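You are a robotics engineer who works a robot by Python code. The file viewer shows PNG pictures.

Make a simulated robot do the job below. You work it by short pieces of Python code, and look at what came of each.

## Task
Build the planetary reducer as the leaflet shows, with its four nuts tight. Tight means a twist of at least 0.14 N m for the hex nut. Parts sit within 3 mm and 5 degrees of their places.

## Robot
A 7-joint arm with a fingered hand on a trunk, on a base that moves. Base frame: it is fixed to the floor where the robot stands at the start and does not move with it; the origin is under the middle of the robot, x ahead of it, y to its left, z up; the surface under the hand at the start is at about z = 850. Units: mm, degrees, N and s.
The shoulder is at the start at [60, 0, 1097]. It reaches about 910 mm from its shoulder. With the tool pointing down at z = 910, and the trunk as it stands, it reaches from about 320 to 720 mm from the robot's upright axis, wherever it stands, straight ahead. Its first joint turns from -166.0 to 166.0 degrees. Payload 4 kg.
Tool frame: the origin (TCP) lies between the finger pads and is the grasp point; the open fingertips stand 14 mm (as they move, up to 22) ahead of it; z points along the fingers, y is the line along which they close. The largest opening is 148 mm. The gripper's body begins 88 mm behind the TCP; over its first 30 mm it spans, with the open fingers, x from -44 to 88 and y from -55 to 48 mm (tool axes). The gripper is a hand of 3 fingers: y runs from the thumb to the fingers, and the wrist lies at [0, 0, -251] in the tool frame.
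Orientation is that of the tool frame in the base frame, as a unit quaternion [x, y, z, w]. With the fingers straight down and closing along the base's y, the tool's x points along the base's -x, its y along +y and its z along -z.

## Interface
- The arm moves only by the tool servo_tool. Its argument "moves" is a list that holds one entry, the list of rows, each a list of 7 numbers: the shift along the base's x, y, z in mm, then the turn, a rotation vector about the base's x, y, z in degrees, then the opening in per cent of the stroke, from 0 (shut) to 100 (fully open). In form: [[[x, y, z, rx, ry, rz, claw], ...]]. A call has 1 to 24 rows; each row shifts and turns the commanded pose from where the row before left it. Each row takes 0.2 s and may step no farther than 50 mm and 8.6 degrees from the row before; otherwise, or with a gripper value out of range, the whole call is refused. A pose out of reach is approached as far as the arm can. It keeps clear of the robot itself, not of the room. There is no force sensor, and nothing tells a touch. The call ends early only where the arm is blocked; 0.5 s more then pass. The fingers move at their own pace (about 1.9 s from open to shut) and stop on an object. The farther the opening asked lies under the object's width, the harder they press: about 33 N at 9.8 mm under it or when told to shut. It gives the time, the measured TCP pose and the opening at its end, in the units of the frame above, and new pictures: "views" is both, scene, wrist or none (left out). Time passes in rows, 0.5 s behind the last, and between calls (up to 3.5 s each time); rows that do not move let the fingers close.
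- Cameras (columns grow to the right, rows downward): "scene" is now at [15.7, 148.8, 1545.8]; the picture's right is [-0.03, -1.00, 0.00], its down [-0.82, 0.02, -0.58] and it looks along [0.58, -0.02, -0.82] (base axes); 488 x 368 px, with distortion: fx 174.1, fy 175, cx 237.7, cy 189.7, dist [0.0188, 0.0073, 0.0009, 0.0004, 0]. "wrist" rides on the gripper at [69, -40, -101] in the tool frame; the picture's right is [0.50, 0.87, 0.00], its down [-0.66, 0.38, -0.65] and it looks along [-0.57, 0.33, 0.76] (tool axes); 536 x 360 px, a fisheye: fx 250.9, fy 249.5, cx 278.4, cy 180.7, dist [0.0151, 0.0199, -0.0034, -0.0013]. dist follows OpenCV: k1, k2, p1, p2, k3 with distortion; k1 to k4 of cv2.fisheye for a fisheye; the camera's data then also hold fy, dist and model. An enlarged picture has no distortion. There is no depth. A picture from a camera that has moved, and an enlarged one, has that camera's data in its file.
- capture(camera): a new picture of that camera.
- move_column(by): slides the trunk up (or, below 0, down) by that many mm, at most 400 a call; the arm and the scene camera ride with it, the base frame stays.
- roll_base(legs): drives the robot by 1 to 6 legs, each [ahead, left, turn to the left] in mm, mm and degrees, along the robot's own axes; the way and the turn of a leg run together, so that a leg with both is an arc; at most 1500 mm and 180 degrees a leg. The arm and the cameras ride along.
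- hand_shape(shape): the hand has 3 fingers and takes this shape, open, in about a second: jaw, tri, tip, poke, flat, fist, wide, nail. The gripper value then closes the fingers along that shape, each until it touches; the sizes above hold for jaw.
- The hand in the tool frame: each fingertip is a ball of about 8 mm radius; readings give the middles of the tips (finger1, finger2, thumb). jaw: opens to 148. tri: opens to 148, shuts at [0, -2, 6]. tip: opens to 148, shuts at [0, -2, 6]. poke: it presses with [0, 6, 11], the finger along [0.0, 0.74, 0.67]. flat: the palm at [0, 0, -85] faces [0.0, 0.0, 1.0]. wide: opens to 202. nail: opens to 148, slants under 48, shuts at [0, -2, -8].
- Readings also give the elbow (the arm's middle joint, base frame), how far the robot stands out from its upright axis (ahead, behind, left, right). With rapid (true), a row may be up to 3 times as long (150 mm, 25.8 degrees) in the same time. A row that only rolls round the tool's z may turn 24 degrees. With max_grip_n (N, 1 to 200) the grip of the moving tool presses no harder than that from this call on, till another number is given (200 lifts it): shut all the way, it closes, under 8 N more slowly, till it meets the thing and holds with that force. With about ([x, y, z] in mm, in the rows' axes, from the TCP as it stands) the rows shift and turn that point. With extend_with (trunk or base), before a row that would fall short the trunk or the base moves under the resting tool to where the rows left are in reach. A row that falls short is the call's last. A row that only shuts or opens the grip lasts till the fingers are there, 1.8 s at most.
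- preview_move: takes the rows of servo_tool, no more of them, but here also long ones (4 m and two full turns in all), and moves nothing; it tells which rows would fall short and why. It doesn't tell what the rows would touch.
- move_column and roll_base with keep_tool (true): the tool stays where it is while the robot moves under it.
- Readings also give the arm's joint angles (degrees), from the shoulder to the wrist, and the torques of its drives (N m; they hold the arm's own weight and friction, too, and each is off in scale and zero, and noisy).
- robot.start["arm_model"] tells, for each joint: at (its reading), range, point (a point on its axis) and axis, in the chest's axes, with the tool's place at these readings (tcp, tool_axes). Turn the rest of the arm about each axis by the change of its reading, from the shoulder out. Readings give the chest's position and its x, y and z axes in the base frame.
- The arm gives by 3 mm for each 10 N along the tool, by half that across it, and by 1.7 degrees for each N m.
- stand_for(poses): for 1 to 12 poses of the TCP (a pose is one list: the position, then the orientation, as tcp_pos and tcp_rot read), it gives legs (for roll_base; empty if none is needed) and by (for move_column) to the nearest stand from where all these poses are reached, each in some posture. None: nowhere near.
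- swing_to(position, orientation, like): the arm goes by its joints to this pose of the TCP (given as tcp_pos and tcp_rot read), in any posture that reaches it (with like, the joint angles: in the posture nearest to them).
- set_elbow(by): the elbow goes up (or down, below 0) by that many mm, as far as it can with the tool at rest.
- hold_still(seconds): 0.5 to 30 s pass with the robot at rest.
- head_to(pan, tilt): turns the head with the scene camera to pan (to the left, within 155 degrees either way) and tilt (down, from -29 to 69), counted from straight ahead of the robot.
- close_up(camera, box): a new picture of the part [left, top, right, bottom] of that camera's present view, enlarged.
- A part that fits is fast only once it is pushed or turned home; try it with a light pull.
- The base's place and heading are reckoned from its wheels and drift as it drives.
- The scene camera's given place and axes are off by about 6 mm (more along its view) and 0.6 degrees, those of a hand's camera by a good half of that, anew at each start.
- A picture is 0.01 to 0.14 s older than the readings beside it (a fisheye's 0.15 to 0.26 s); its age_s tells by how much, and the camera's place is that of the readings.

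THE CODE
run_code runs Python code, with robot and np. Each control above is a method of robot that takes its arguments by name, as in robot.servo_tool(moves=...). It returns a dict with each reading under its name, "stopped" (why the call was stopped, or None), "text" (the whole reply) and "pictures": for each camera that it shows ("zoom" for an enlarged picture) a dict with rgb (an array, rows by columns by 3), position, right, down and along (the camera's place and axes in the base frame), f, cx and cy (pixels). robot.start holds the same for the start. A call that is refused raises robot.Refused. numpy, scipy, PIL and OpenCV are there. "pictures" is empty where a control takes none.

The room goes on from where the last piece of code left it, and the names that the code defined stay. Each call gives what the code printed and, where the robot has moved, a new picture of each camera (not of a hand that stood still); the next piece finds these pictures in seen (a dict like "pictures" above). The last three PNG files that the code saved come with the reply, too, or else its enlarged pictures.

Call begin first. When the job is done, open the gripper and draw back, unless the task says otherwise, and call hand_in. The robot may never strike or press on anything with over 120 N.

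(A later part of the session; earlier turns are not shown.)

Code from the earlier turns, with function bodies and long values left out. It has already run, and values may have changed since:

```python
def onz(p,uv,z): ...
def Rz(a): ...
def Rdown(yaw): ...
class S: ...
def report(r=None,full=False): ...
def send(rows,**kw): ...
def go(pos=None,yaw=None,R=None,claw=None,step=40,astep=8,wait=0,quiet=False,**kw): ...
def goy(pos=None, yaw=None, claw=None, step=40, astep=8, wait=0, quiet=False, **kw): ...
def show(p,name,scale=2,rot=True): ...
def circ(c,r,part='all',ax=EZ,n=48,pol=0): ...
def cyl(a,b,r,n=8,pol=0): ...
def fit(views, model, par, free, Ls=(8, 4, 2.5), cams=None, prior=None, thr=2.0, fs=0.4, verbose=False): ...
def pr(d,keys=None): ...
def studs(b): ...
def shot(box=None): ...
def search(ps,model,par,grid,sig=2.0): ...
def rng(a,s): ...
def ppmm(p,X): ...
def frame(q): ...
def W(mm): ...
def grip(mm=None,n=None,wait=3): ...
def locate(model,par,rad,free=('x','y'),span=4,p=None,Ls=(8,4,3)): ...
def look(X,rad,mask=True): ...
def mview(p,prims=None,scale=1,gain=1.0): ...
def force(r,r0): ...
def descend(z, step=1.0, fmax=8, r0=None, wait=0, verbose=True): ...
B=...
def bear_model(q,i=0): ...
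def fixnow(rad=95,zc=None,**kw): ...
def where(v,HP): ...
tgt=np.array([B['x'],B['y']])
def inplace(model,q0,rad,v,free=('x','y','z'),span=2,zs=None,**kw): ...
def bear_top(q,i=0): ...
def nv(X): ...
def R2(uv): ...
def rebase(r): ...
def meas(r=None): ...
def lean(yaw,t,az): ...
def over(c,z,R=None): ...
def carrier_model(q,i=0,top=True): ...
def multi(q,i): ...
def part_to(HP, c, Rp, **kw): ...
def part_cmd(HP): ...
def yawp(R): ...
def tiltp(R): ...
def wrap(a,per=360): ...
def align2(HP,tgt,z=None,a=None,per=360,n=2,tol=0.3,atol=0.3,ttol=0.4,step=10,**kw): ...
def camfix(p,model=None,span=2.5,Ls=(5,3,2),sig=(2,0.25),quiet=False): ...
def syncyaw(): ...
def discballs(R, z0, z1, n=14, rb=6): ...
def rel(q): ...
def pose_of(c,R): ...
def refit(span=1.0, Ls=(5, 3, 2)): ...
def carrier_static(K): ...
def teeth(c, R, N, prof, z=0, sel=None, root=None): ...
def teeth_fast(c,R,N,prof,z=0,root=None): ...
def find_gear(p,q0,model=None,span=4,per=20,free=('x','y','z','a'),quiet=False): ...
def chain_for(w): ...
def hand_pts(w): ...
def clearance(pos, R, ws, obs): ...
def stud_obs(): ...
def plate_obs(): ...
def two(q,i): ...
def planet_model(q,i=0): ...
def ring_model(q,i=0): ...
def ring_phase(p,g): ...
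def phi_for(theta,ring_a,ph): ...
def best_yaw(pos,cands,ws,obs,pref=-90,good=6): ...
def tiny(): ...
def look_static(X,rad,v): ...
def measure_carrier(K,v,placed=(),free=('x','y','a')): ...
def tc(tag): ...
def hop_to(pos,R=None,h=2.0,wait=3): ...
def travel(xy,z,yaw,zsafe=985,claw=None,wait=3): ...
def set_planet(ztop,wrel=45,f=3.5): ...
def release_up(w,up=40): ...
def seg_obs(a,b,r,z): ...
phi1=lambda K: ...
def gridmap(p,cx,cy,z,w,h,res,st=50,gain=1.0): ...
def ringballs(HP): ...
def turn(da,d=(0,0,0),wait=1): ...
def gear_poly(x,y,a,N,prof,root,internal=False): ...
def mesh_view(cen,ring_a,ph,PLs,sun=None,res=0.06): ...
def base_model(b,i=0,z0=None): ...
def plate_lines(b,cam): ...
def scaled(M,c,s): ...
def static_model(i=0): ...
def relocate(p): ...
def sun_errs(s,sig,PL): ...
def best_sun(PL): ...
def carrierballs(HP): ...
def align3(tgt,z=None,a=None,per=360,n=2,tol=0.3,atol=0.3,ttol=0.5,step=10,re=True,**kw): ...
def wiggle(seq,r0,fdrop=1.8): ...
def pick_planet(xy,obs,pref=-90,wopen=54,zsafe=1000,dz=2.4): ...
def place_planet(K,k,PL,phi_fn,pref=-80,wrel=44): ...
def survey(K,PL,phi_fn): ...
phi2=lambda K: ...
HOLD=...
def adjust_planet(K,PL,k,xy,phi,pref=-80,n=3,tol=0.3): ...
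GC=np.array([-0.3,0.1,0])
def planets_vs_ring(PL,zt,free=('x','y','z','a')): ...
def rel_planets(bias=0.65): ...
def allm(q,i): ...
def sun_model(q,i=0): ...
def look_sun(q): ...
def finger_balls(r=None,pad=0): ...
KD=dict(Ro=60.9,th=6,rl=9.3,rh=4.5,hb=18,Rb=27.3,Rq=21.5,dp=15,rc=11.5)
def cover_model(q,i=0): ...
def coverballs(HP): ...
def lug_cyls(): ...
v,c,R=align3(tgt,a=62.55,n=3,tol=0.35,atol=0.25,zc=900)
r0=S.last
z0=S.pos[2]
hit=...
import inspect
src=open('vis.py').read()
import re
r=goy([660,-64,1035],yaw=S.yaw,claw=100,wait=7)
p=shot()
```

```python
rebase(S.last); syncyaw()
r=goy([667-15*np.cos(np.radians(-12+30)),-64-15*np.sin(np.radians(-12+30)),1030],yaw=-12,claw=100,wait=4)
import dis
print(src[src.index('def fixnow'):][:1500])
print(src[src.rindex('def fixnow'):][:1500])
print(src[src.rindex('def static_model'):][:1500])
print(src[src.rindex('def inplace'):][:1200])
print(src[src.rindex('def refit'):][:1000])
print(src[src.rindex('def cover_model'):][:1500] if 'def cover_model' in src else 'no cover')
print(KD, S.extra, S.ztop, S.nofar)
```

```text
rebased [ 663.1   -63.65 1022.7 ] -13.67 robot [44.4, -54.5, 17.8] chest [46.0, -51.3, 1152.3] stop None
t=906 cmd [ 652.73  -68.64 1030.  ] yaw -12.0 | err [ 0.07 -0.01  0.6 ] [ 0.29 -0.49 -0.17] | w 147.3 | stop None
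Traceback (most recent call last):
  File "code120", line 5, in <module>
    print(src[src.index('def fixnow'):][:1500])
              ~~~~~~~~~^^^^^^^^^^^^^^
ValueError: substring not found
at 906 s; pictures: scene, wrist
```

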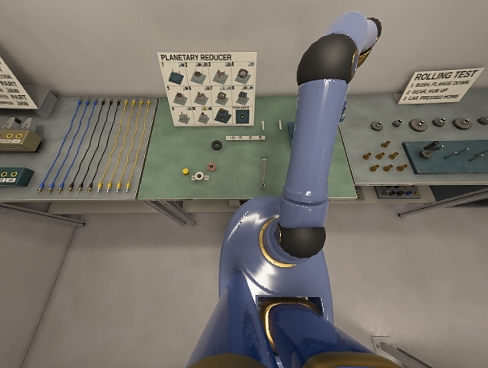

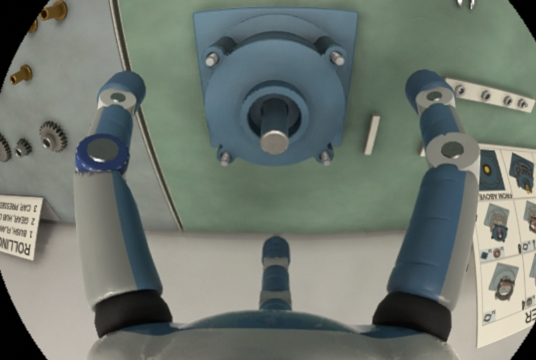

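```python
print(re.findall(r'^def (\w+)',src,re.M))
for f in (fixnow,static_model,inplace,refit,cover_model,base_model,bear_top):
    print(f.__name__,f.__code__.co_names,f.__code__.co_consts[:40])
print(KD, len(S.extra), S.ztop, S.nofar, B)
v=fixnow()
p=look_static([667,-64,925],85,v)
Q=dict(KD,x=666.8,y=-64.4,z=935,a=B['a'])
print(Q)
show(mview(p,static_model()),'a.png',1); show(mview(p,cover_model(Q)),'b.png',1)
```

```text
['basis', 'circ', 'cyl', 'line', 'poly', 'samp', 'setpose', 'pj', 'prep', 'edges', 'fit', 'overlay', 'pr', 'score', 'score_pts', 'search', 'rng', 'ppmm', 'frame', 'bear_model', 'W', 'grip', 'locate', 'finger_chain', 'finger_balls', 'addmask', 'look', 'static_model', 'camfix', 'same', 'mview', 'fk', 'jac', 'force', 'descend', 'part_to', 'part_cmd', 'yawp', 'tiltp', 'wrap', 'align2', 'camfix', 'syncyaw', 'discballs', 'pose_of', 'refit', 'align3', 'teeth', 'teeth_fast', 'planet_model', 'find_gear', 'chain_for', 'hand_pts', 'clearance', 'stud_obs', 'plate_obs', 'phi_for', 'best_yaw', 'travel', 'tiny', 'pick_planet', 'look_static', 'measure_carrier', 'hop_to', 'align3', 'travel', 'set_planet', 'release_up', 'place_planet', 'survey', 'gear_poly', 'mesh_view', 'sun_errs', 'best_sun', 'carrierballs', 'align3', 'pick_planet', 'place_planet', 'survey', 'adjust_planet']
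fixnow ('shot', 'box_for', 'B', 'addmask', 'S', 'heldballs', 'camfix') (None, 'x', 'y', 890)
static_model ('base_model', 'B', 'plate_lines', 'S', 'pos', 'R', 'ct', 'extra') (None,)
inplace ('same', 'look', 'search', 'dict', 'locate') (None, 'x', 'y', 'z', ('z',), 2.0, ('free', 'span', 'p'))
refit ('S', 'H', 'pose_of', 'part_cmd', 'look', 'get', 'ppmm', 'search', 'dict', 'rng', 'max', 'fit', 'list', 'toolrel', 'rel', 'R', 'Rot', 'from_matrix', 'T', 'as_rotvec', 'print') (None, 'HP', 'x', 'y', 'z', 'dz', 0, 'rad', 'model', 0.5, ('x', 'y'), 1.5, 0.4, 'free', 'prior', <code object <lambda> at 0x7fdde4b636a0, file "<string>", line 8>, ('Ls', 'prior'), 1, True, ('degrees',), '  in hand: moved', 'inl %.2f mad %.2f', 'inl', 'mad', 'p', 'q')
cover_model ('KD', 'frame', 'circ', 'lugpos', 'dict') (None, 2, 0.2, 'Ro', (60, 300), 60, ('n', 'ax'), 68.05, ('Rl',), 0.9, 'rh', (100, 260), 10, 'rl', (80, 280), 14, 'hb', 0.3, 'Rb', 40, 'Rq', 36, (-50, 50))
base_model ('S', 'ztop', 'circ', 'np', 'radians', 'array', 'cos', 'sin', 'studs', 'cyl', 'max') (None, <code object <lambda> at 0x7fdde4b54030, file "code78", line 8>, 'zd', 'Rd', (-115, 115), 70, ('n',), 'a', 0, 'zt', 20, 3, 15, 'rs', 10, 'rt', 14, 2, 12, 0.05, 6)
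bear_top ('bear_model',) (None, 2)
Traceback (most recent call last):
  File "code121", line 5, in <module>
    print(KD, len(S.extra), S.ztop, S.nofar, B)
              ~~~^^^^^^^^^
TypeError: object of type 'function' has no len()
at 906 s; pictures: none, as the robot has not moved
```

```python
print(KD, S.ztop, S.nofar, B)
S.extra=lambda *a,**k: []
v=fixnow()
p=look_static([667,-64,925],85,v)
Q=dict(x=666.8,y=-64.4,z=935,a=B['a'],tx=0,ty=0)
show(mview(p,static_model()),'a.png',1); 
try: show(mview(p,cover_model(Q)),'b.png',1)
except Exception as e: print(repr(e))
```

```text
{'Ro': np.float64(60.57422522078047), 'th': 7, 'rl': np.float64(8.99062313846694), 'rh': np.float64(4.528044958478845), 'hb': np.float64(15.288018302464582), 'Rb': np.float64(27.75453617608007), 'Rq': np.float64(21.507987481283916), 'dp': np.float64(15.620816398266516), 'rc': np.float64(11.27035198975211)} 928 False {'x': 667.25, 'y': -64.44, 'a': 17.55, 'Rs': 68.075, 'zd': 878.9, 'Rd': 77.829175, 'Rp': 21.4339, 'zw': 869.223625, 'Rw': 12.924525, 'zt': 947.0819749999999, 'rs': 3.9094499999999996, 'rt': 2.946675, 'w': 84.43, 'zp': 862.85}
  camfix: tool-cmd [0.09 0.42 0.23] [ 0.45 -0.49 -0.35] inl 0.82 mad 0.21
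at 906 s; pictures: a.png, b.png
```

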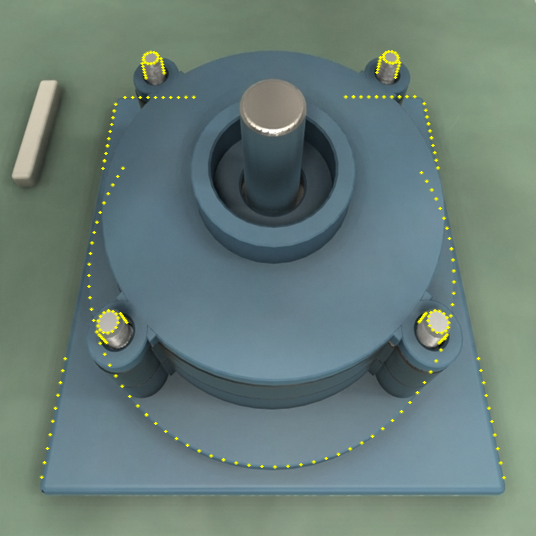

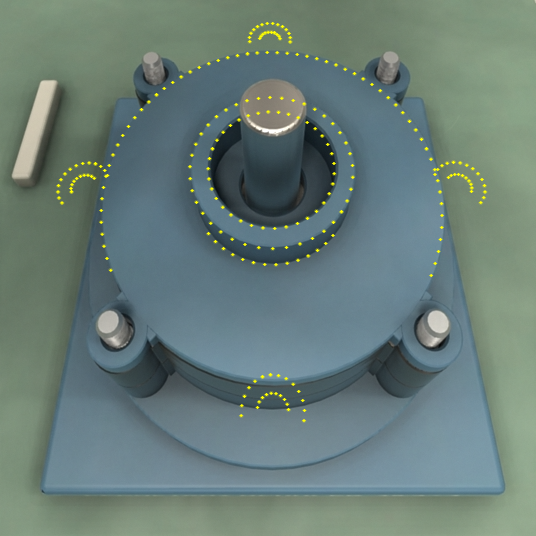

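```python
Q['a']=B['a']+45
Q,_,info=fit([p],cover_model,Q,['x','y','z','a','tx','ty'],Ls=(5,3,2)); pr(Q); print(info['inl'],info['mad'],info['sd'])
def shaft_model(q,i=0):
    c=np.array([q['x'],q['y'],q['z']]); return [circ(c,8.55,n=30),circ(c-[0,0,1.1],9.63,(60,300),n=24),cyl(c-[0,0,3],c-[0,0,35],9.63)]
Sh,_,info=fit([p],shaft_model,dict(x=666.83,y=-64.1,z=990.5),['x','y','z'],Ls=(5,3,2)); pr(Sh); print(info['inl'],info['mad'],info['sd'])
show(mview(p,cover_model(Q)+shaft_model(Sh)),'a.png',1)
p2=look_static([*studs(B)[1][:2],935],22,v); p3=look_static([*studs(B)[2][:2],935],22,v)
show(p2,'b.png',1); show(p3,'c.png',1)
print(studs(B))
```

```text
{'x': 667.15, 'y': -64.87, 'z': 935.84, 'a': 62.58, 'tx': 0.08, 'ty': -0.26}
[0.7601626016260162] [0.3066595792735511] {'x': np.float64(0.045), 'y': np.float64(0.025), 'z': np.float64(0.088), 'a': np.float64(0.05), 'tx': np.float64(0.077), 'ty': np.float64(0.07)}
{'x': 665.93, 'y': -65.12, 'z': 990.98}
[0.8285714285714286] [0.5552265436380319] {'x': np.float64(0.302), 'y': np.float64(0.089), 'z': np.float64(0.475)}
[array([698.63,  -4.03]), array([606.84, -33.06]), array([ 635.87, -124.85]), array([727.66, -95.82])]
at 906 s; pictures: a.png, b.png, c.png
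```

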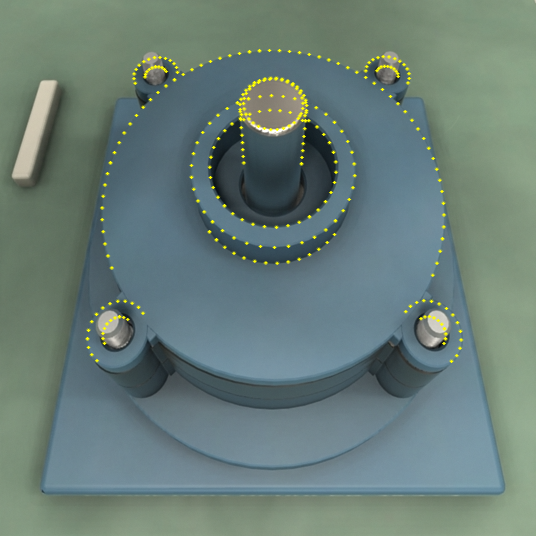

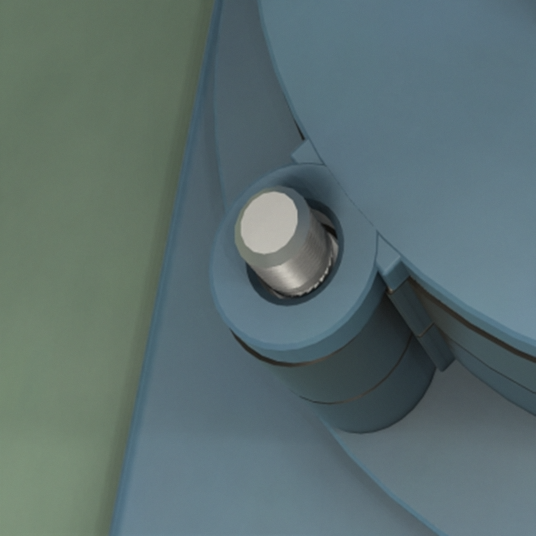

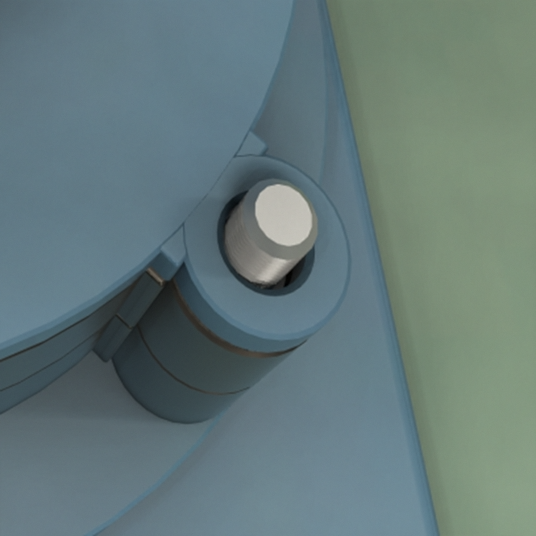

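```python
e=np.array([np.cos(np.radians(197.5)),np.sin(np.radians(197.5))])
p2=look_static([*(np.array([667,-64.6])+60.5*e),925],18,v)
c0=np.array([667.1,-64.8])
show(mview(p2,[circ([*c0,z],60.5,(-8,8),n=5) for z in (935.84,928.84,927.82,903.74)],gain=1.5),'a.png',1)
p3=look_static([667,-64.6,940],30,v); show(mview(p3,[],gain=1.5),'b.png',1)
tiny() if False else None
```

```text
at 906 s; pictures: a.png, b.png
```

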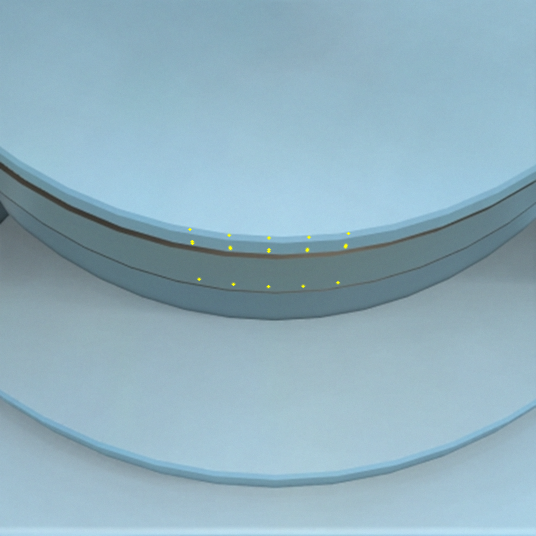

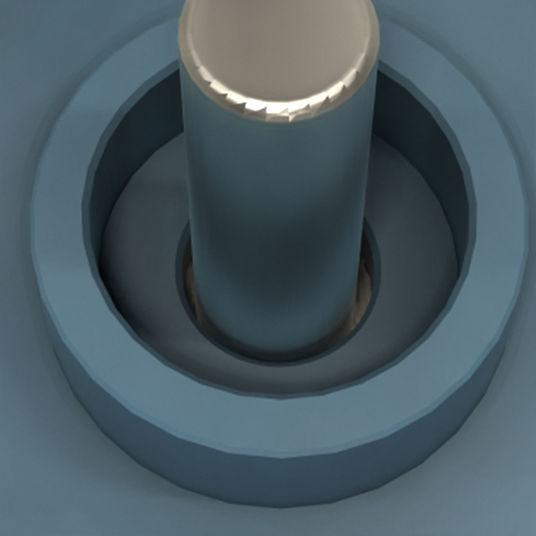

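```python
COV=dict(Q); 
def cover_edges(*a,**k):
    c=np.array([COV['x'],COV['y'],COV['z']]); return [circ(c-[0,0,0.2],KD['Ro'],(60,300),n=60)]
S.extra=cover_edges; S.ztop=936
goy([560,60,1040],yaw=0,quiet=True); r=goy([365,325,1000],yaw=25,quiet=True); r=goy([360,328,935],claw=W(110),step=25,wait=4)
print(r['joint angles'])
p=look([355,332,860],70); show(mview(p,[]),'a.png',1)
```

```text
t=911 cmd [360. 328. 935.] yaw 25.0 | err [1.   0.95 1.5 ] [ 0.47 -0.01  0.07] | w 107.7 | stop None
[-58.8, 35.7, -27.8, 108.5, 24.7, 41.4, -80.6]
at 911 s; pictures: scene, wrist, a.png
```

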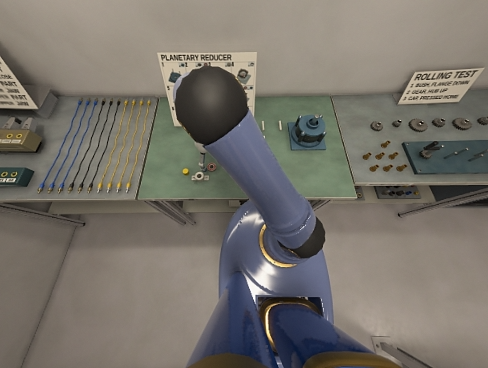

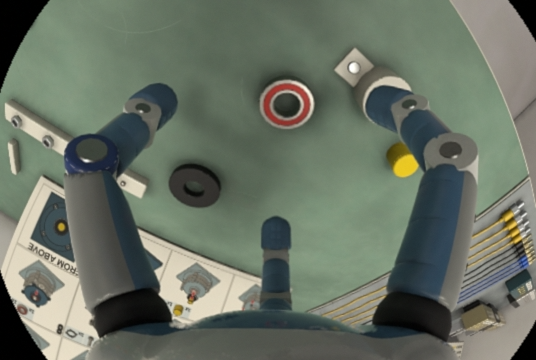

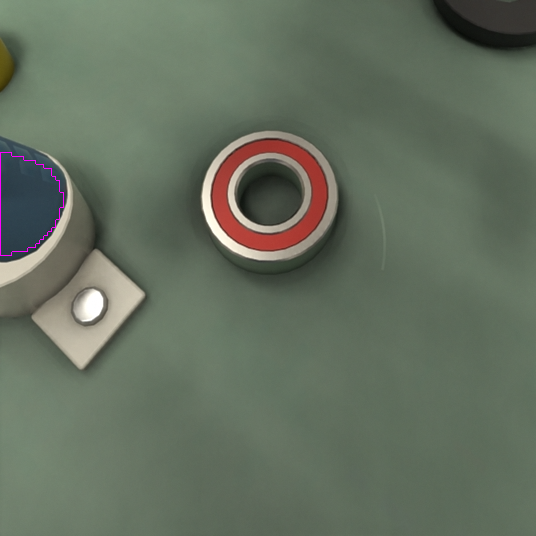

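```python
print(onz(p,np.array([[270,192.]]),862.4))
c=onz(p,np.array([[270,192.]]),862.4)[0]
b2,p=locate(bear_model,dict(x=c[0],y=c[1],z=862.4),35,free=('x','y','z'),span=5)
print(HOLD)
obs=HOLD+[(480,351,28,861),(293,440,15,877)]
for y in (0,15,25,40,55): print(y,clearance([b2['x'],b2['y'],865.5],Rdown(y),[42,60],obs))
r=goy(over(b2,890),claw=W(62),step=15,wait=4)
b2,p=locate(bear_model,b2,32,free=('x','y','z'),span=4)
show(mview(p,bear_model(b2)),'a.png',1)
```

```text
[[329.68 298.74 862.4 ]]
  locate {'x': 386.32, 'y': 410.93, 'z': 479.29} inl 0.08 mad 0.72
[(286, 366, 22, 880), (np.float64(287.0), np.float64(330.0), 9, 858), (np.float64(288.72727272727275), np.float64(330.54545454545456), 9, 858), (np.float64(290.45454545454544), np.float64(331.09090909090907), 9, 858), (np.float64(292.1818181818182), np.float64(331.6363636363636), 9, 858), (np.float64(293.90909090909093), np.float64(332.1818181818182), 9, 858), (np.float64(295.6363636363636), np.float64(332.72727272727275), 9, 858), (np.float64(297.3636363636364), np.float64(333.27272727272725), 9, 858), (np.float64(299.09090909090907), np.float64(333.8181818181818), 9, 858), (np.float64(300.8181818181818), np.float64(334.3636363636364), 9, 858), (np.float64(302.54545454545456), np.float64(334.90909090909093), 9, 858), (np.float64(304.27272727272725), np.float64(335.45454545454544), 9, 858), (np.float64(306.0), np.float64(336.0), 9, 858), (np.float64(290.0), np.float64(338.0), 9, 858), (np.float64(291.27272727272725), np.float64(338.45454545454544), 9, 858), (np.float64(292.54545454545456), np.float64(338.90909090909093), 9, 858), (np.float64(293.8181818181818), np.float64(339.3636363636364), 9, 858), (np.float64(295.09090909090907), np.float64(339.8181818181818), 9, 858), (np.float64(296.3636363636364), np.float64(340.27272727272725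), 9, 858), (np.float64(297.6363636363636), np.float64(340.72727272727275), 9, 858), (np.float64(298.90909090909093), np.float64(341.1818181818182), 9, 858), (np.float64(300.1818181818182), np.float64(341.6363636363636), 9, 858), (np.float64(301.45454545454544), np.float64(342.09090909090907), 9, 858), (np.float64(302.72727272727275), np.float64(342.54545454545456), 9, 858), (np.float64(304.0), np.float64(343.0), 9, 858), (np.float64(270.0), np.float64(390.0), 9, 858), (np.float64(271.6363636363636), np.float64(390.54545454545456), 9, 858), (np.float64(273.27272727272725), np.float64(391.09090909090907), 9, 858), (np.float64(274.90909090909093), np.float64(391.6363636363636), 9, 858), (np.float64(276.54545454545456), np.float64(392.1818181818182), 9, 858), (np.float64(278.1818181818182), np.float64(392.72727272727275), 9, 858), (np.float64(279.8181818181818), np.float64(393.27272727272725), 9, 858), (np.float64(281.45454545454544), np.float64(393.8181818181818), 9, 858), (np.float64(283.09090909090907), np.float64(394.3636363636364), 9, 858), (np.float64(284.72727272727275), np.float64(394.90909090909093), 9, 858), (np.float64(286.3636363636364), np.float64(395.45454545454544), 9, 858), (np.float64(288.0), np.float64(396.0), 9, 858), (297, 335, 6, 861)]
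0 (23.6, (np.int64(293), np.int64(440)))
15 (21.0, (np.int64(293), np.int64(440)))
25 (23.4, (np.int64(293), np.int64(440)))
40 (27.9, (np.int64(286), np.int64(366)))
55 (24.8, (np.int64(286), np.int64(366)))
t=914 cmd [386.09 410.72 890.  ] yaw 25.0 | err [ 0.91 -0.36  1.1 ] [ 0.47 -0.01  0.07] | w 62.8 | stop None
  locate {'x': 388.79, 'y': 411.76, 'z': 479.29} inl 0.00 mad 9.00
at 914 s; pictures: scene, wrist, a.png
```

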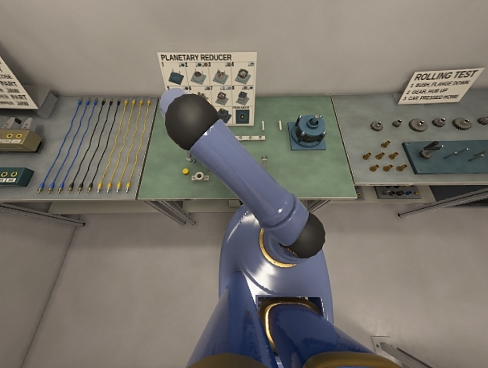

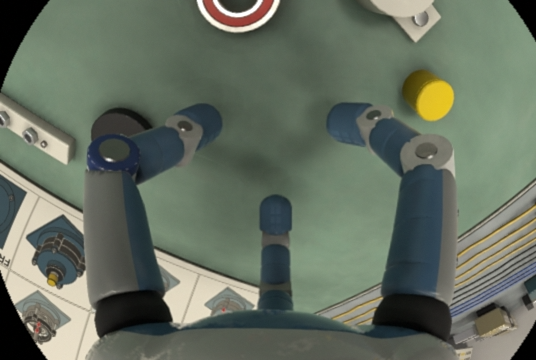

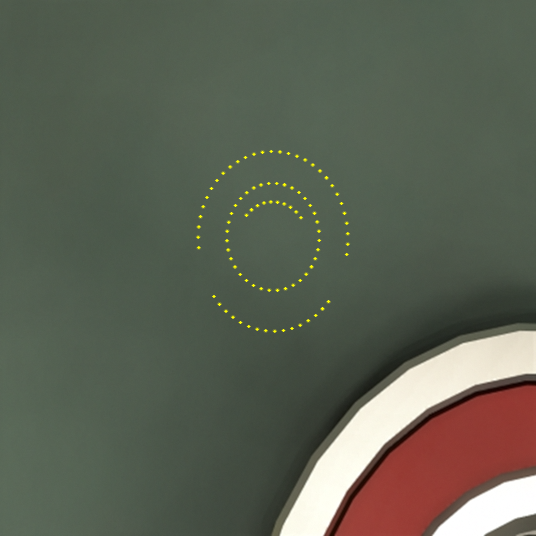

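```python
def loc(model,par,rad,free=('x','y','z'),span=4,p=None,Ls=(8,4,3),minl=0.5,prior=None):
    p=p or look([par['x'],par['y'],par['z']],rad); k=ppmm(p,[par['x'],par['y'],par['z']]); st=max(3/k,span/10)
    q=search(p,model,par,dict(x=rng(span,st),y=rng(span,st)),max(1.5,st*k*0.8)) if span else par
    q,_,info=fit([p],model,q,list(free),Ls=Ls,prior=prior); print('  loc',{k:round(float(q[k]),2) for k in free},'inl %.2f mad %.2f'%(info['inl'][0],info['mad'][0])); S.p=p
    assert info['inl'][0]>minl and abs(q['z']-par['z'])<6, 'bad fit'
    return q,p
goy([386,410,915],quiet=True); r=goy([363,343,905],step=25,wait=4)
b2,p=loc(bear_model,dict(x=363,y=343,z=862.4),45,span=14)
show(mview(p,bear_model(b2)),'a.png',1)
```

```text
t=916 cmd [363. 343. 905.] yaw 25.0 | err [ 0.2  -0.75  2.1 ] [ 0.5  -0.12  0.07] | w 62.8 | stop None
  loc {'x': 353.9, 'y': 333.59, 'z': 859.38} inl 0.89 mad 0.17
at 916 s; pictures: scene, wrist, a.png
```

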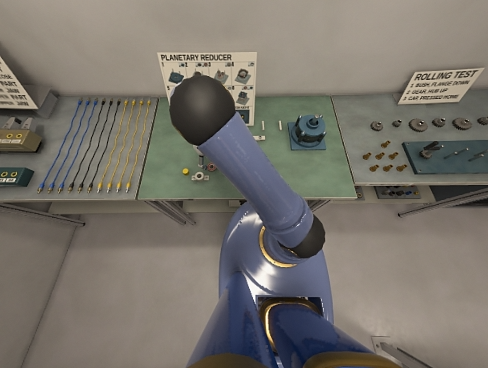

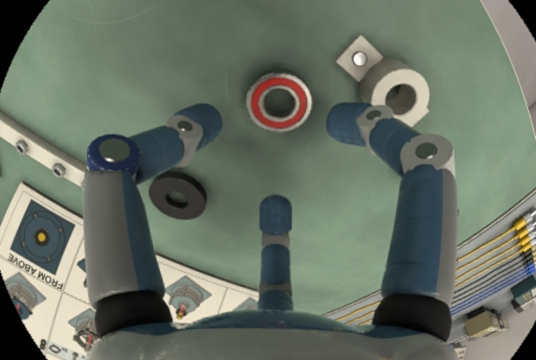

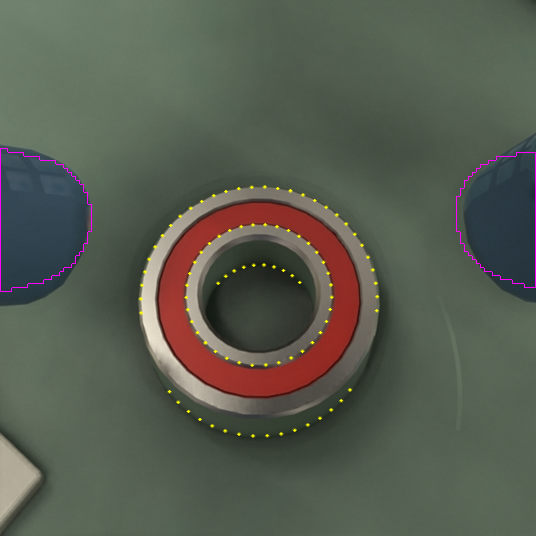

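```python
r=goy(over(b2,882),step=12,wait=4)
b2,p=loc(bear_model,b2,32,span=3)
zg=b2['z']+4.0
goy(over(b2,zg+4),step=8,wait=1,quiet=True); r0=S.last
if descend(zg,2,4): print('touched',S.pos[2]); go(S.pos+[0,0,1.2],quiet=True)
grip(None,15); go(S.pos+[0,0,8],step=4,quiet=True); r=go(S.pos+[0,0,30],step=12,wait=3)
S.H=dict(model=bear_top,rad=30,free=('x','y','z','tx','ty'),HP=(np.array([GC[0],GC[1],4.0]),S.R.T@Rz(0)))
q=refit(2); print(S.H['HP'][0]); pr(q)
show(mview(S.H['p'],bear_top(q)),'a.png',1)
```

```text
t=917 cmd [353.67 333.38 882.  ] yaw 25.0 | err [-1.36 -0.22  1.9 ] [0.45 0.1  0.07] | w 62.8 | stop None
  loc {'x': 354.23, 'y': 333.75, 'z': 860.46} inl 0.83 mad 0.30
   z 866.5 err [ 1.01 -0.48  1.54] F [ 0.3  0.4 -0.1] w 62.8
   z 864.5 err [0.21 0.12 0.44] F [0.1 0.2 0.2] w 62.8
  grip w 39.5 [[23.5, 13.3, 4.5], [-22.9, 12.7, 5.2], [-0.4, -25.3, 5.7]] stop None
t=924 cmd [354.   333.53 902.46] yaw 25.0 | err [-1.69 -0.48  1.34] [ 0.45  0.1  -0.04] | w 38.5 | stop None
  in hand: moved [-0.27  0.22  0.84] [-0.26 -0.29  0.  ] inl 0.85 mad 0.16
[-0.15  0.42  3.16]
{'x': 353.96, 'y': 333.97, 'z': 899.3, 'a': 0.0, 'tx': -0.26, 'ty': -0.29}
at 924 s; pictures: scene, wrist, a.png
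```

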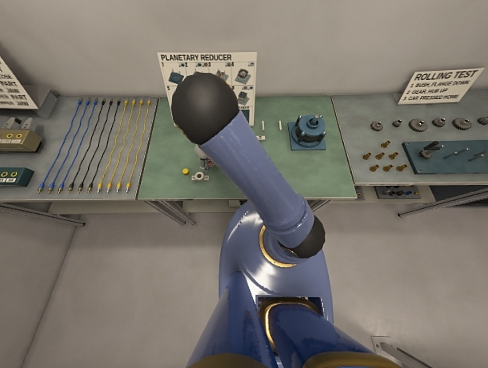

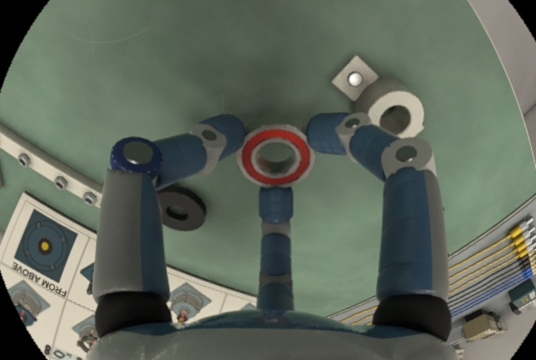

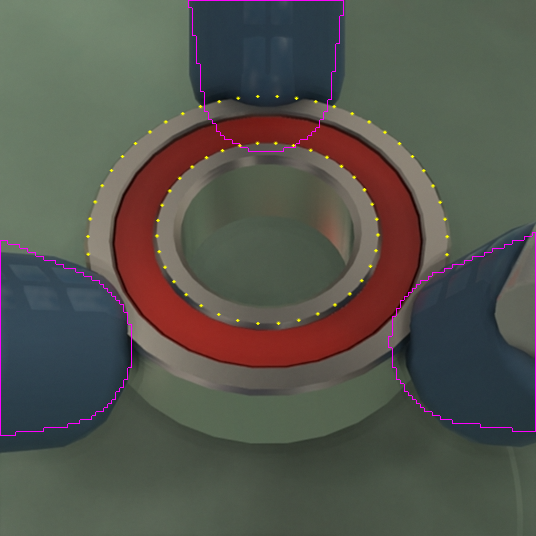

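```python
S.heldballs=discballs(21,3,15)
go([S.pos[0],S.pos[1],1040],step=30,quiet=True)
def camside(yaw): a=np.radians(210+yaw); return np.array([np.cos(a),np.sin(a)])
VS=[]
for y in (-100,-12):
    xy=np.array([666.5,-64.6])-38*camside(y)
    goy([*xy,1040],yaw=y,step=35,quiet=True); r=goy([*xy,1030],wait=4,quiet=True)
    v=fixnow(); p=look_static([666.3,-64.7,975],32,v); VS.append(p)
    q,_=loc(shaft_model,dict(x=666.3,y=-64.7,z=990.8),30,free=('x','y'),span=2,p=p,Ls=(5,3,2),minl=0.3)
Sh,_,info=fit(VS,shaft_model,q,['x','y','z'],Ls=(5,3,2)); pr(Sh); print(info['inl'],info['mad'])
show(mview(VS[0],shaft_model(Sh)),'a.png',1); show(mview(VS[1],shaft_model(Sh)),'b.png',1)
```

```text
camfix: tool-cmd [-0.39 -1.75  0.61] [-0.42 -0.57 -0.01] inl 0.45 mad 0.22
  loc {'x': 666.08, 'y': -64.85} inl 0.81 mad 0.14
  camfix: tool-cmd [-0.58 -0.1   0.42] [ 0.49 -0.2  -0.28] inl 0.49 mad 0.22
  loc {'x': 666.08, 'y': -64.9} inl 0.79 mad 0.18
{'x': 666.1, 'y': -64.88, 'z': 990.73}
[0.8142857142857143, 0.8142857142857143] [0.1554255058267925, 0.1600854032450617]
at 934 s; pictures: scene, wrist, a.png, b.png
```

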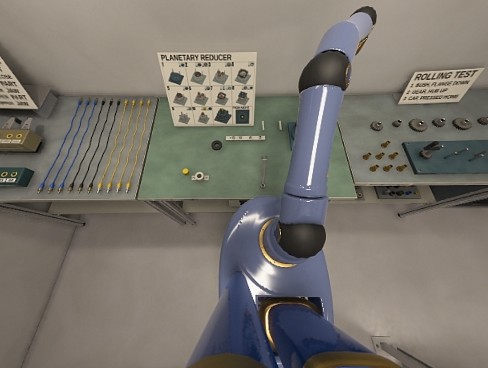

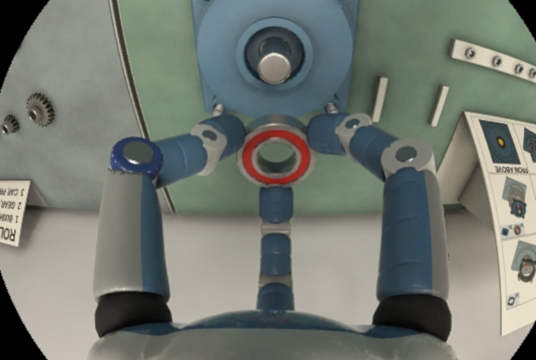

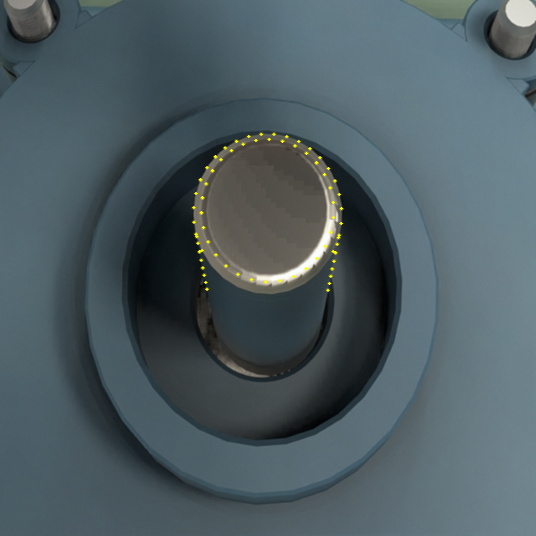

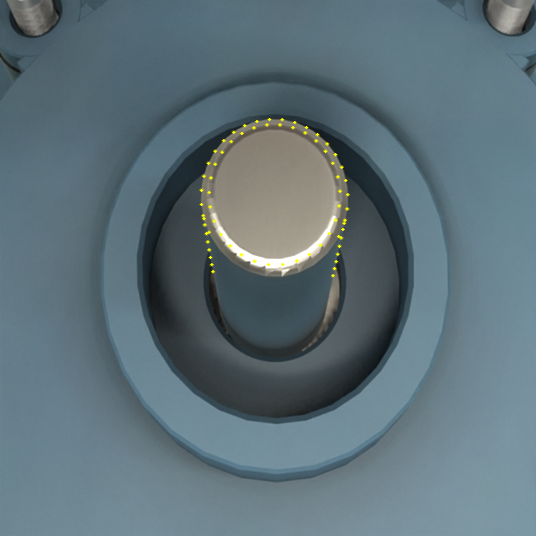

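```python
SHAFT=np.array([666.1,-64.88])
goy([666.5,-65,1025],quiet=True)
v,c,R=align3(SHAFT,z=1006,n=3,tol=0.3,zc=910)
r0=S.last
hit=descend(S.pos[2]-12,1.5,4,r0=r0); print(hit)
p=look(S.pos-[0,0,10],40); show(p,'a.png',1)
```

```text
in hand: moved [-0.72  0.1   0.42] [-0.88 -2.32  0.01] inl 0.58 mad 0.52
  part z 1007.26 off [-0.4   0.36] tilt [-0.76 -2.54] yaw -37.32 err 0.00 tool-cmd [-0.33 -0.02  0.83] inl 0.59 mad 0.24
  part z 1007.14 off [0.16 0.35] tilt [ 0.06 -0.12] yaw -37.31 err 0.00 tool-cmd [0.02 0.15 0.71] inl 0.64 mad 0.26
  part z 1007.65 off [-0.3   0.35] tilt [ 0.07 -0.14] yaw -37.32 err 0.00 tool-cmd [-0.36  0.32  1.22] inl 0.65 mad 0.21
  part z 1008.08 off [ 0.22 -0.06] tilt [ 0.05 -0.14] yaw -37.32 err 0.00 tool-cmd [0.02 0.08 1.65] inl 0.65 mad 0.21
   z 1007.6 err [-1.69 -0.38  1.57] F [ 0.  -0.2  0.2] w 38.3
   z 1006.1 err [-0.09  0.32  2.27] F [-0.1  0.1  0.8] w 38.3
   z 1004.6 err [-0.79 -1.38 -0.03] F [-0.3 -0.   0.4] w 38.3
   z 1003.1 err [-0.49 -0.88  1.67] F [-0.4  0.1  0.5] w 37.9
   z 1001.6 err [ 0.21 -0.58  1.87] F [0.  0.2 0.6] w 37.9
   z 1000.1 err [-0.09  0.02  1.07] F [0.1 0.2 0.5] w 37.9
   z 998.6 err [ 0.41 -0.28  1.57] F [-0.4  0.1  0.8] w 37.9
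   z 997.1 err [-0.09 -0.28  0.47] F [ 0.7 -0.1  0.1] w 37.9
False
at 944 s; pictures: scene, wrist, a.png
```

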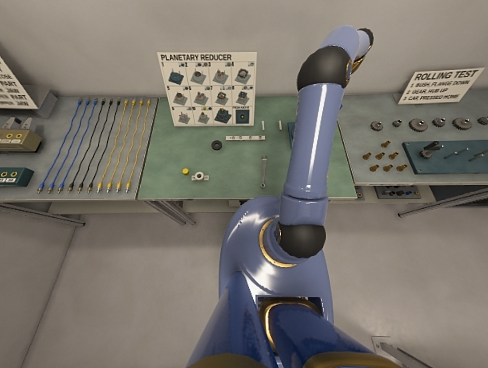

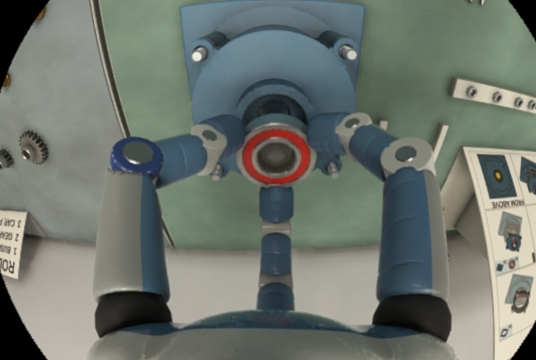

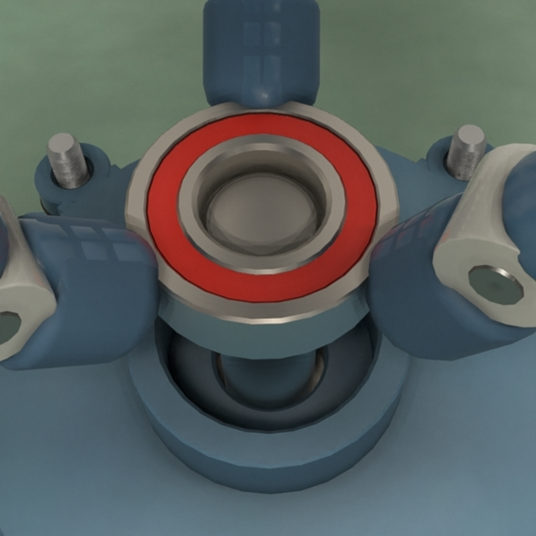

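```python
q=refit(); 
hit=descend(S.pos[2]-27,3,4,r0=r0); print(hit); go(wait=3,quiet=True)
q=refit(); v=fixnow(zc=915); c,R=where(v,S.H['HP']); print(c,tiltp(R),force(S.last,r0))
p=look(S.pos-[0,0,10],40); show(p,'a.png',1); show(mview(S.H['p'],bear_top(q)),'b.png',1)
```

```text
in hand: moved [-0.69 -0.13  1.02] [-0.68  0.65 -0.  ] inl 0.58 mad 0.28
   z 994.1 err [-0.49 -1.18  0.67] F [-0.2  0.1  0.4] w 37.9
   z 991.1 err [-0.09  0.42  1.07] F [-0.3  0.4  0.2] w 37.8
   z 988.1 err [0.31 0.32 0.87] F [-0.4  0.4  0.3] w 37.8
   z 985.1 err [ 0.11 -0.18  0.47] F [ 0.1 -0.  -0. ] w 37.8
   z 982.1 err [ 0.51 -0.18  1.07] F [-0.1  0.2  1. ] w 37.8
   z 979.1 err [-1.49 -0.18  0.87] F [ 0.4 -0.3  0.1] w 37.8
   z 976.1 err [ 0.61 -0.48  3.27] F [-0.1  0.1  0.5] w 37.8
   z 973.1 err [-0.79 -0.28  0.97] F [-0.1  0.3  0.6] w 37.8
   z 970.1 err [ 1.21 -0.68  1.17] F [-0.2  0.4  0.6] w 37.8
False
  in hand: moved [-0.26 -0.4   0.44] [ 1.45  1.09 -0.02] inl 0.53 mad 0.43
  camfix: tool-cmd [-0.09  0.11  1.68] [ 0.54 -0.3  -0.32] inl 0.65 mad 0.22
[665.25 -65.46 970.56] [0.83 1.58] [-0.2   0.24  0.27]
at 950 s; pictures: scene, wrist, a.png, b.png
```

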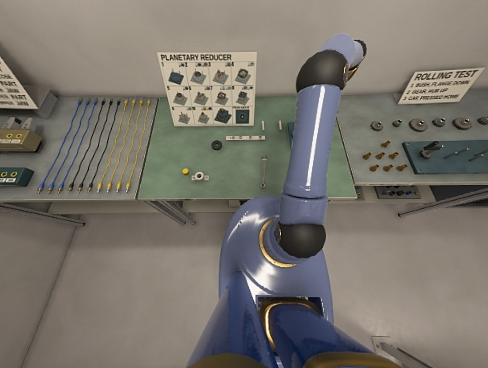

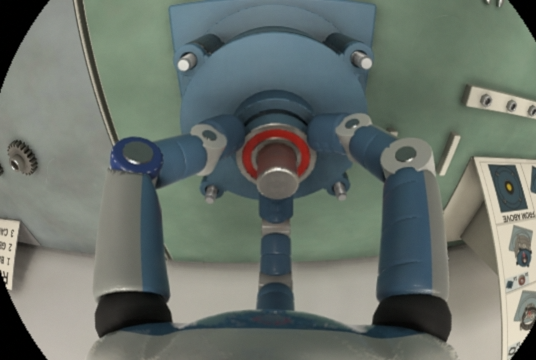

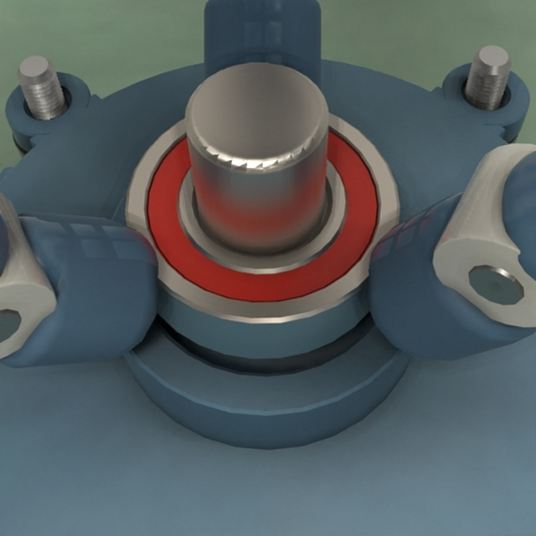

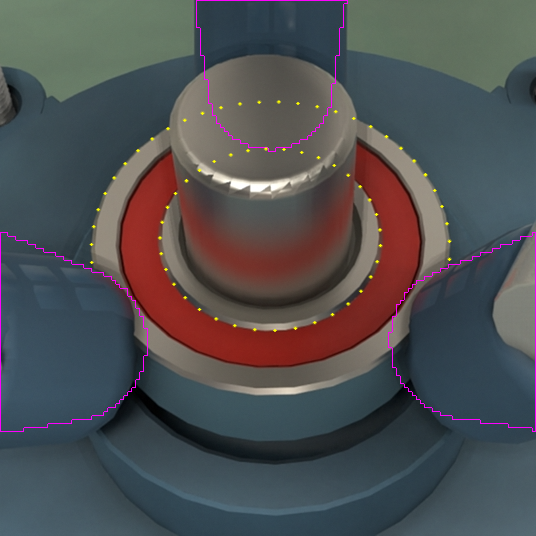

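```python
go(S.pos+[1.0,0.1,0],wait=2,quiet=True); print(force(S.last,r0))
hit=descend(961,1.5,3.5,r0=r0); print(hit); go(wait=2,quiet=True); print(force(S.last,r0))
p=look(S.pos-[0,0,10],40); show(p,'a.png',1)
```

```text
[-0.82  0.14  0.37]
   z 968.6 err [-0.99 -0.28  1.97] F [-0.8  0.2  0.7] w 38.6
   z 967.1 err [-0.69 -0.68  1.47] F [-0.9  0.3  0.9] w 38.6
   z 965.6 err [ 0.81 -0.48  1.57] F [-0.5  0.3  1.2] w 38.6
   z 964.1 err [ 0.91 -0.38  2.77] F [0.1 0.1 3.3] w 38.8
   z 962.6 err [0.31 0.52 4.17] F [1.2 0.1 5.9] w 38.7
True
[0.26 0.47 6.32]
at 954 s; pictures: scene, wrist, a.png
```

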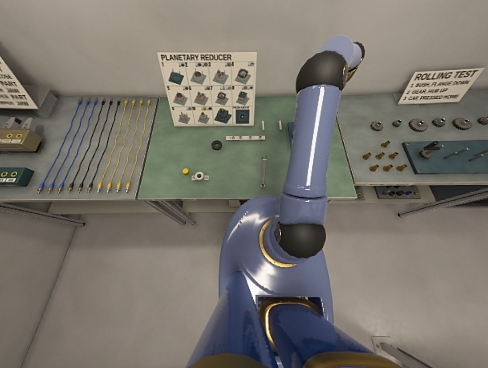

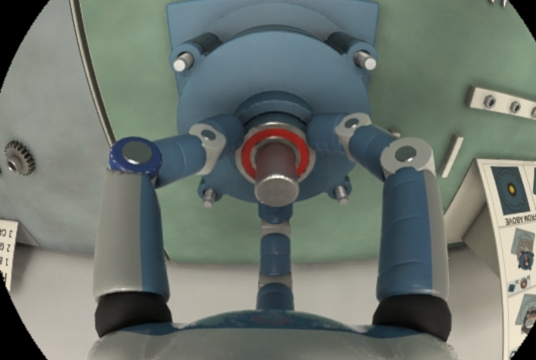

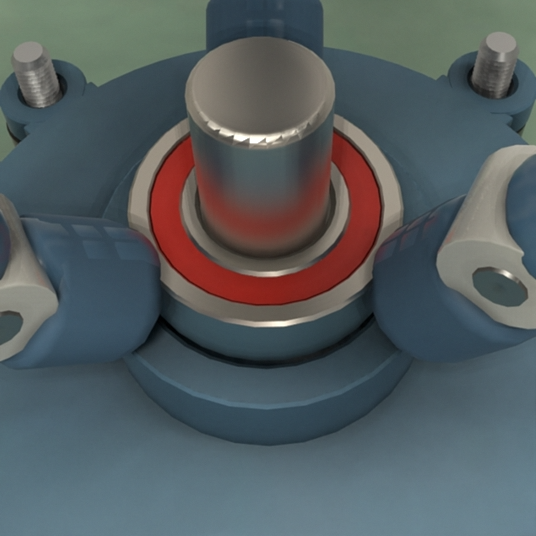

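```python
go(S.pos+[0,0,2],wait=1,quiet=True)
grip(62); S.heldballs=None
go(S.pos+[0,0,12],step=6,quiet=True); 
goy([666.8,-64.7,1010],yaw=-12,step=15,quiet=True); r=goy([*(np.array([666.8,-64.7])-12*camside(-12)),1015],claw=100,wait=7)
v=fixnow(zc=915); p=look_static([666.8,-64.7,950],36,v)
def bear_in(q,i=0):
    c,R=frame(q); return [circ(c,17.3,(-130,130),n=40,ax=R[:,2]),circ(c,13.2,(-110,110),n=30,ax=R[:,2])]
show(mview(p,[circ([667.1,-64.8,z],17.3,(-100,100),n=12) for z in (947.5,951.1)],gain=1.3),'a.png',1)
```

```text
grip w 62.6 [[33.9, 19.9, 6.2], [-33.4, 20.5, 6.2], [0.0, -39.1, 6.6]] stop None
t=960 cmd [ 678.21  -60.99 1015.  ] yaw -12.0 | err [-1.01 -0.26  1.  ] [ 0.44 -0.16 -0.06] | w 147.9 | stop None
  camfix: tool-cmd [-1.06 -0.03  0.29] [ 0.4  -0.01 -0.27] inl 0.76 mad 0.24
at 960 s; pictures: scene, wrist, a.png
```

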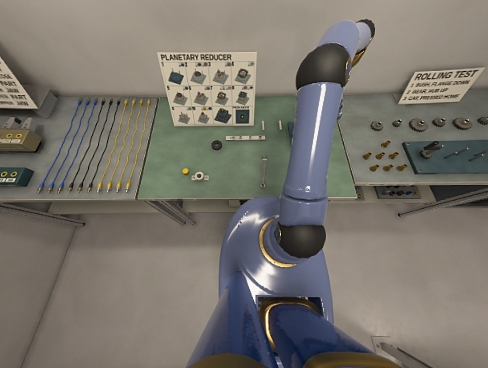

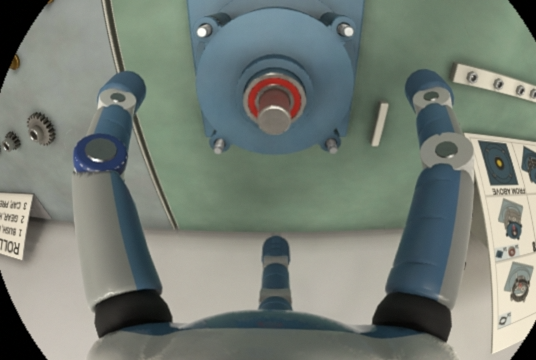

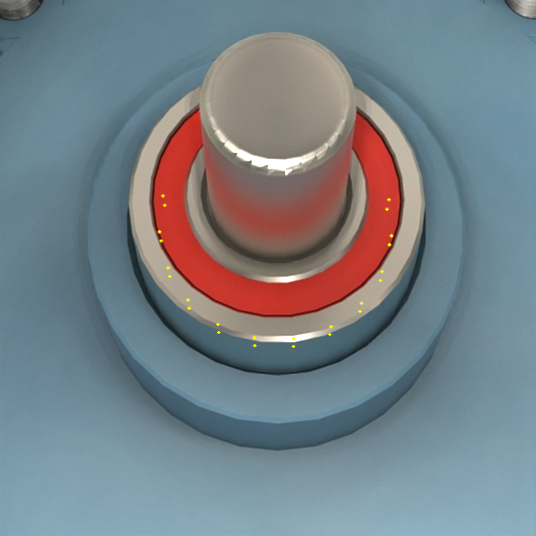

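```python
def bear2(q,i=0):
    c,R=frame(q); ax=R[:,2]; C=lambda z:c+z*ax
    return [circ(C(-0.1),q['r1'],(-130,130),n=50,ax=ax),circ(C(-0.2),q['r2'],(-105,105),n=36,ax=ax),circ(C(-0.8),20.62,(80,135),n=12,ax=ax),circ(C(-0.8),20.62,(-135,-80),n=12,ax=ax)]
VS=[p]
r=goy([*(np.array([666.8,-64.7])-12*camside(-120)),1018],yaw=-120,wait=4,quiet=True); v=fixnow(zc=915); VS.append(look_static([666.8,-64.7,955],34,v))
q=dict(x=666.5,y=-64.8,z=962,tx=0,ty=0,r1=17.3,r2=12.9)
q=search(VS,bear2,q,dict(z=rng(4,0.5),x=rng(1,0.5),y=rng(1,0.5)),2.)
q,_,info=fit(VS,bear2,q,['x','y','z','tx','ty','r1','r2'],Ls=(6,4,2)); pr(q); print(info['inl'],info['mad'],info['sd'])
Sh,_,info=fit(VS,shaft_model,Sh,['x','y','z'],Ls=(5,3,2)); pr(Sh)
Q,_,info=fit(VS,lambda q,i:[circ([q['x'],q['y'],q['z']],KD['Rb'],(70,120),n=15),circ([q['x'],q['y'],q['z']],KD['Rb'],(-120,-70),n=15),circ([q['x'],q['y'],q['z']-15.0],KD['Rb'],(-50,50),n=25)],dict(x=667.1,y=-64.8,z=950.8),['x','y'],Ls=(5,3,2)); pr(Q)
show(mview(VS[0],bear2(q),gain=1.3),'a.png',1); show(mview(VS[1],bear2(q),gain=1.3),'b.png',1)
```

```text
camfix: tool-cmd [ 0.03 -0.51  1.08] [-0.24 -0.34 -0.12] inl 0.73 mad 0.30
{'x': 667.04, 'y': -64.8, 'z': 961.27, 'tx': -1.88, 'ty': 0.84, 'r1': 17.47, 'r2': 12.84}
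[0.6909090909090909, 0.7363636363636363] [0.5716702301531755, 0.5480064688316084] {'x': np.float64(0.013), 'y': np.float64(0.013), 'z': np.float64(0.05), 'tx': np.float64(0.184), 'ty': np.float64(0.175), 'r1': np.float64(0.014), 'r2': np.float64(0.015)}
{'x': 666.39, 'y': -65.15, 'z': 990.14}
{'x': 667.04, 'y': -64.81, 'z': 950.8}
at 964 s; pictures: scene, wrist, a.png, b.png
```

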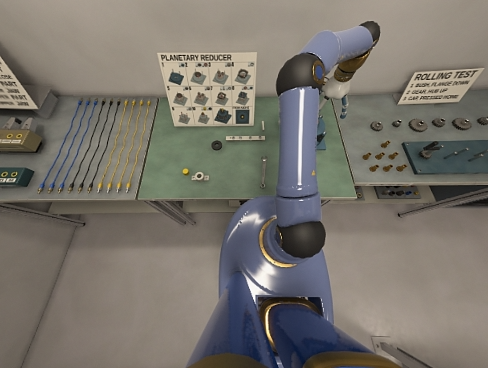

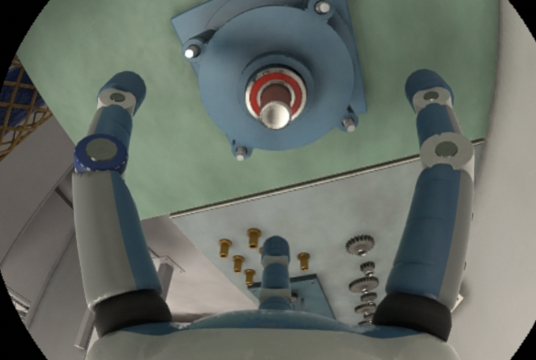

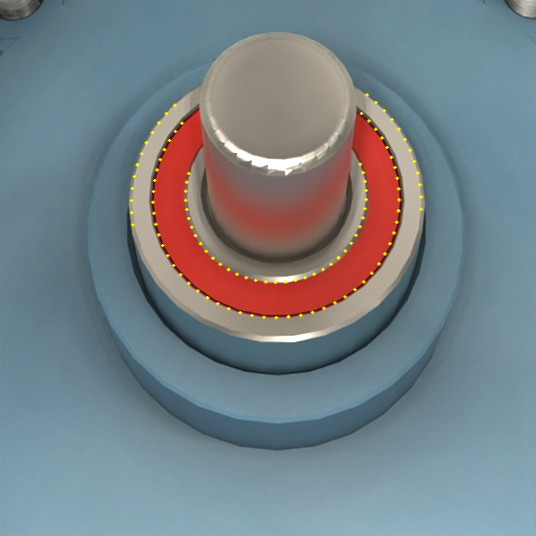

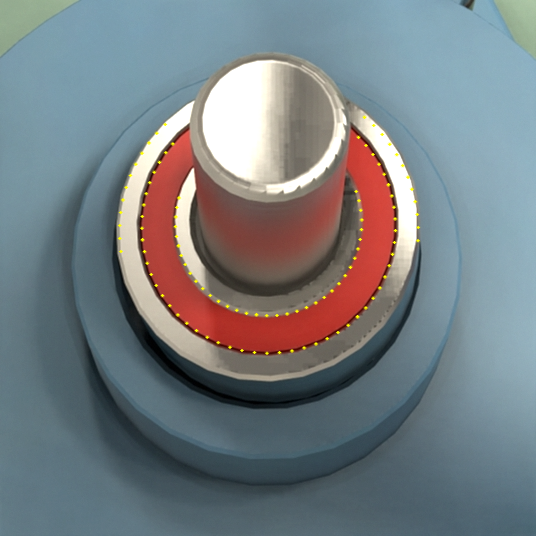

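```python
CEN=np.array([666.9,-64.85])
goy([*CEN,1020],yaw=-25,claw=W(40),wait=5,quiet=True)
goy(over(dict(x=CEN[0],y=CEN[1]),983),step=15,wait=3,quiet=True)
v=fixnow(zc=915); t,Rt=v['tool']; e=CEN-(t+Rt@[GC[0],GC[1],6])[:2]; print('e',e)
hop_to(S.pos+[*e,0]); grip(23,15)
r0=S.last; hit=descend(972,1.5,8,r0=r0); print(hit,S.last['fingertips'])
p=look(S.pos-[0,0,15],40); show(p,'a.png',1)
```

```text
camfix: tool-cmd [-0.6   0.78  1.62] [ 0.42 -0.27 -0.2 ] inl 0.63 mad 0.23
e [ 0.57 -0.82]
  grip w 23.7 [[15.0, 9.6, 4.3], [-13.9, 7.2, 5.3], [-0.7, -17.3, 4.8]] stop None
   z 981.5 err [0.24 0.69 1.6 ] F [-0.4  0.1  0.1] w 22.4
   z 980.0 err [-0.66  0.99  0.8 ] F [-0.6  0.2 -0.4] w 22.4
   z 978.5 err [0.04 0.49 0.9 ] F [-0.7  0.1 -0.2] w 23.7
   z 977.0 err [-0.26 -0.41  0.9 ] F [-0.7  0.1 -0.1] w 23.7
   z 975.5 err [-0.86 -0.01  1.3 ] F [-0.5 -0.1 -1. ] w 23.7
   z 974.0 err [-0.66  0.69  2.7 ] F [-0.5 -0.2  0.5] w 24.0
   z 972.5 err [-0.96  0.39  1.8 ] F [-0.7  0.1  0. ] w 24.0
   z 972.0 err [-1.06  0.49  2.3 ] F [-0.9  0.   0.1] w 24.0
False [[17.3, 9.2, 6.1], [-16.9, 10.3, 6.8], [0.7, -18.8, 5.6]]
at 976 s; pictures: scene, wrist, a.png
```

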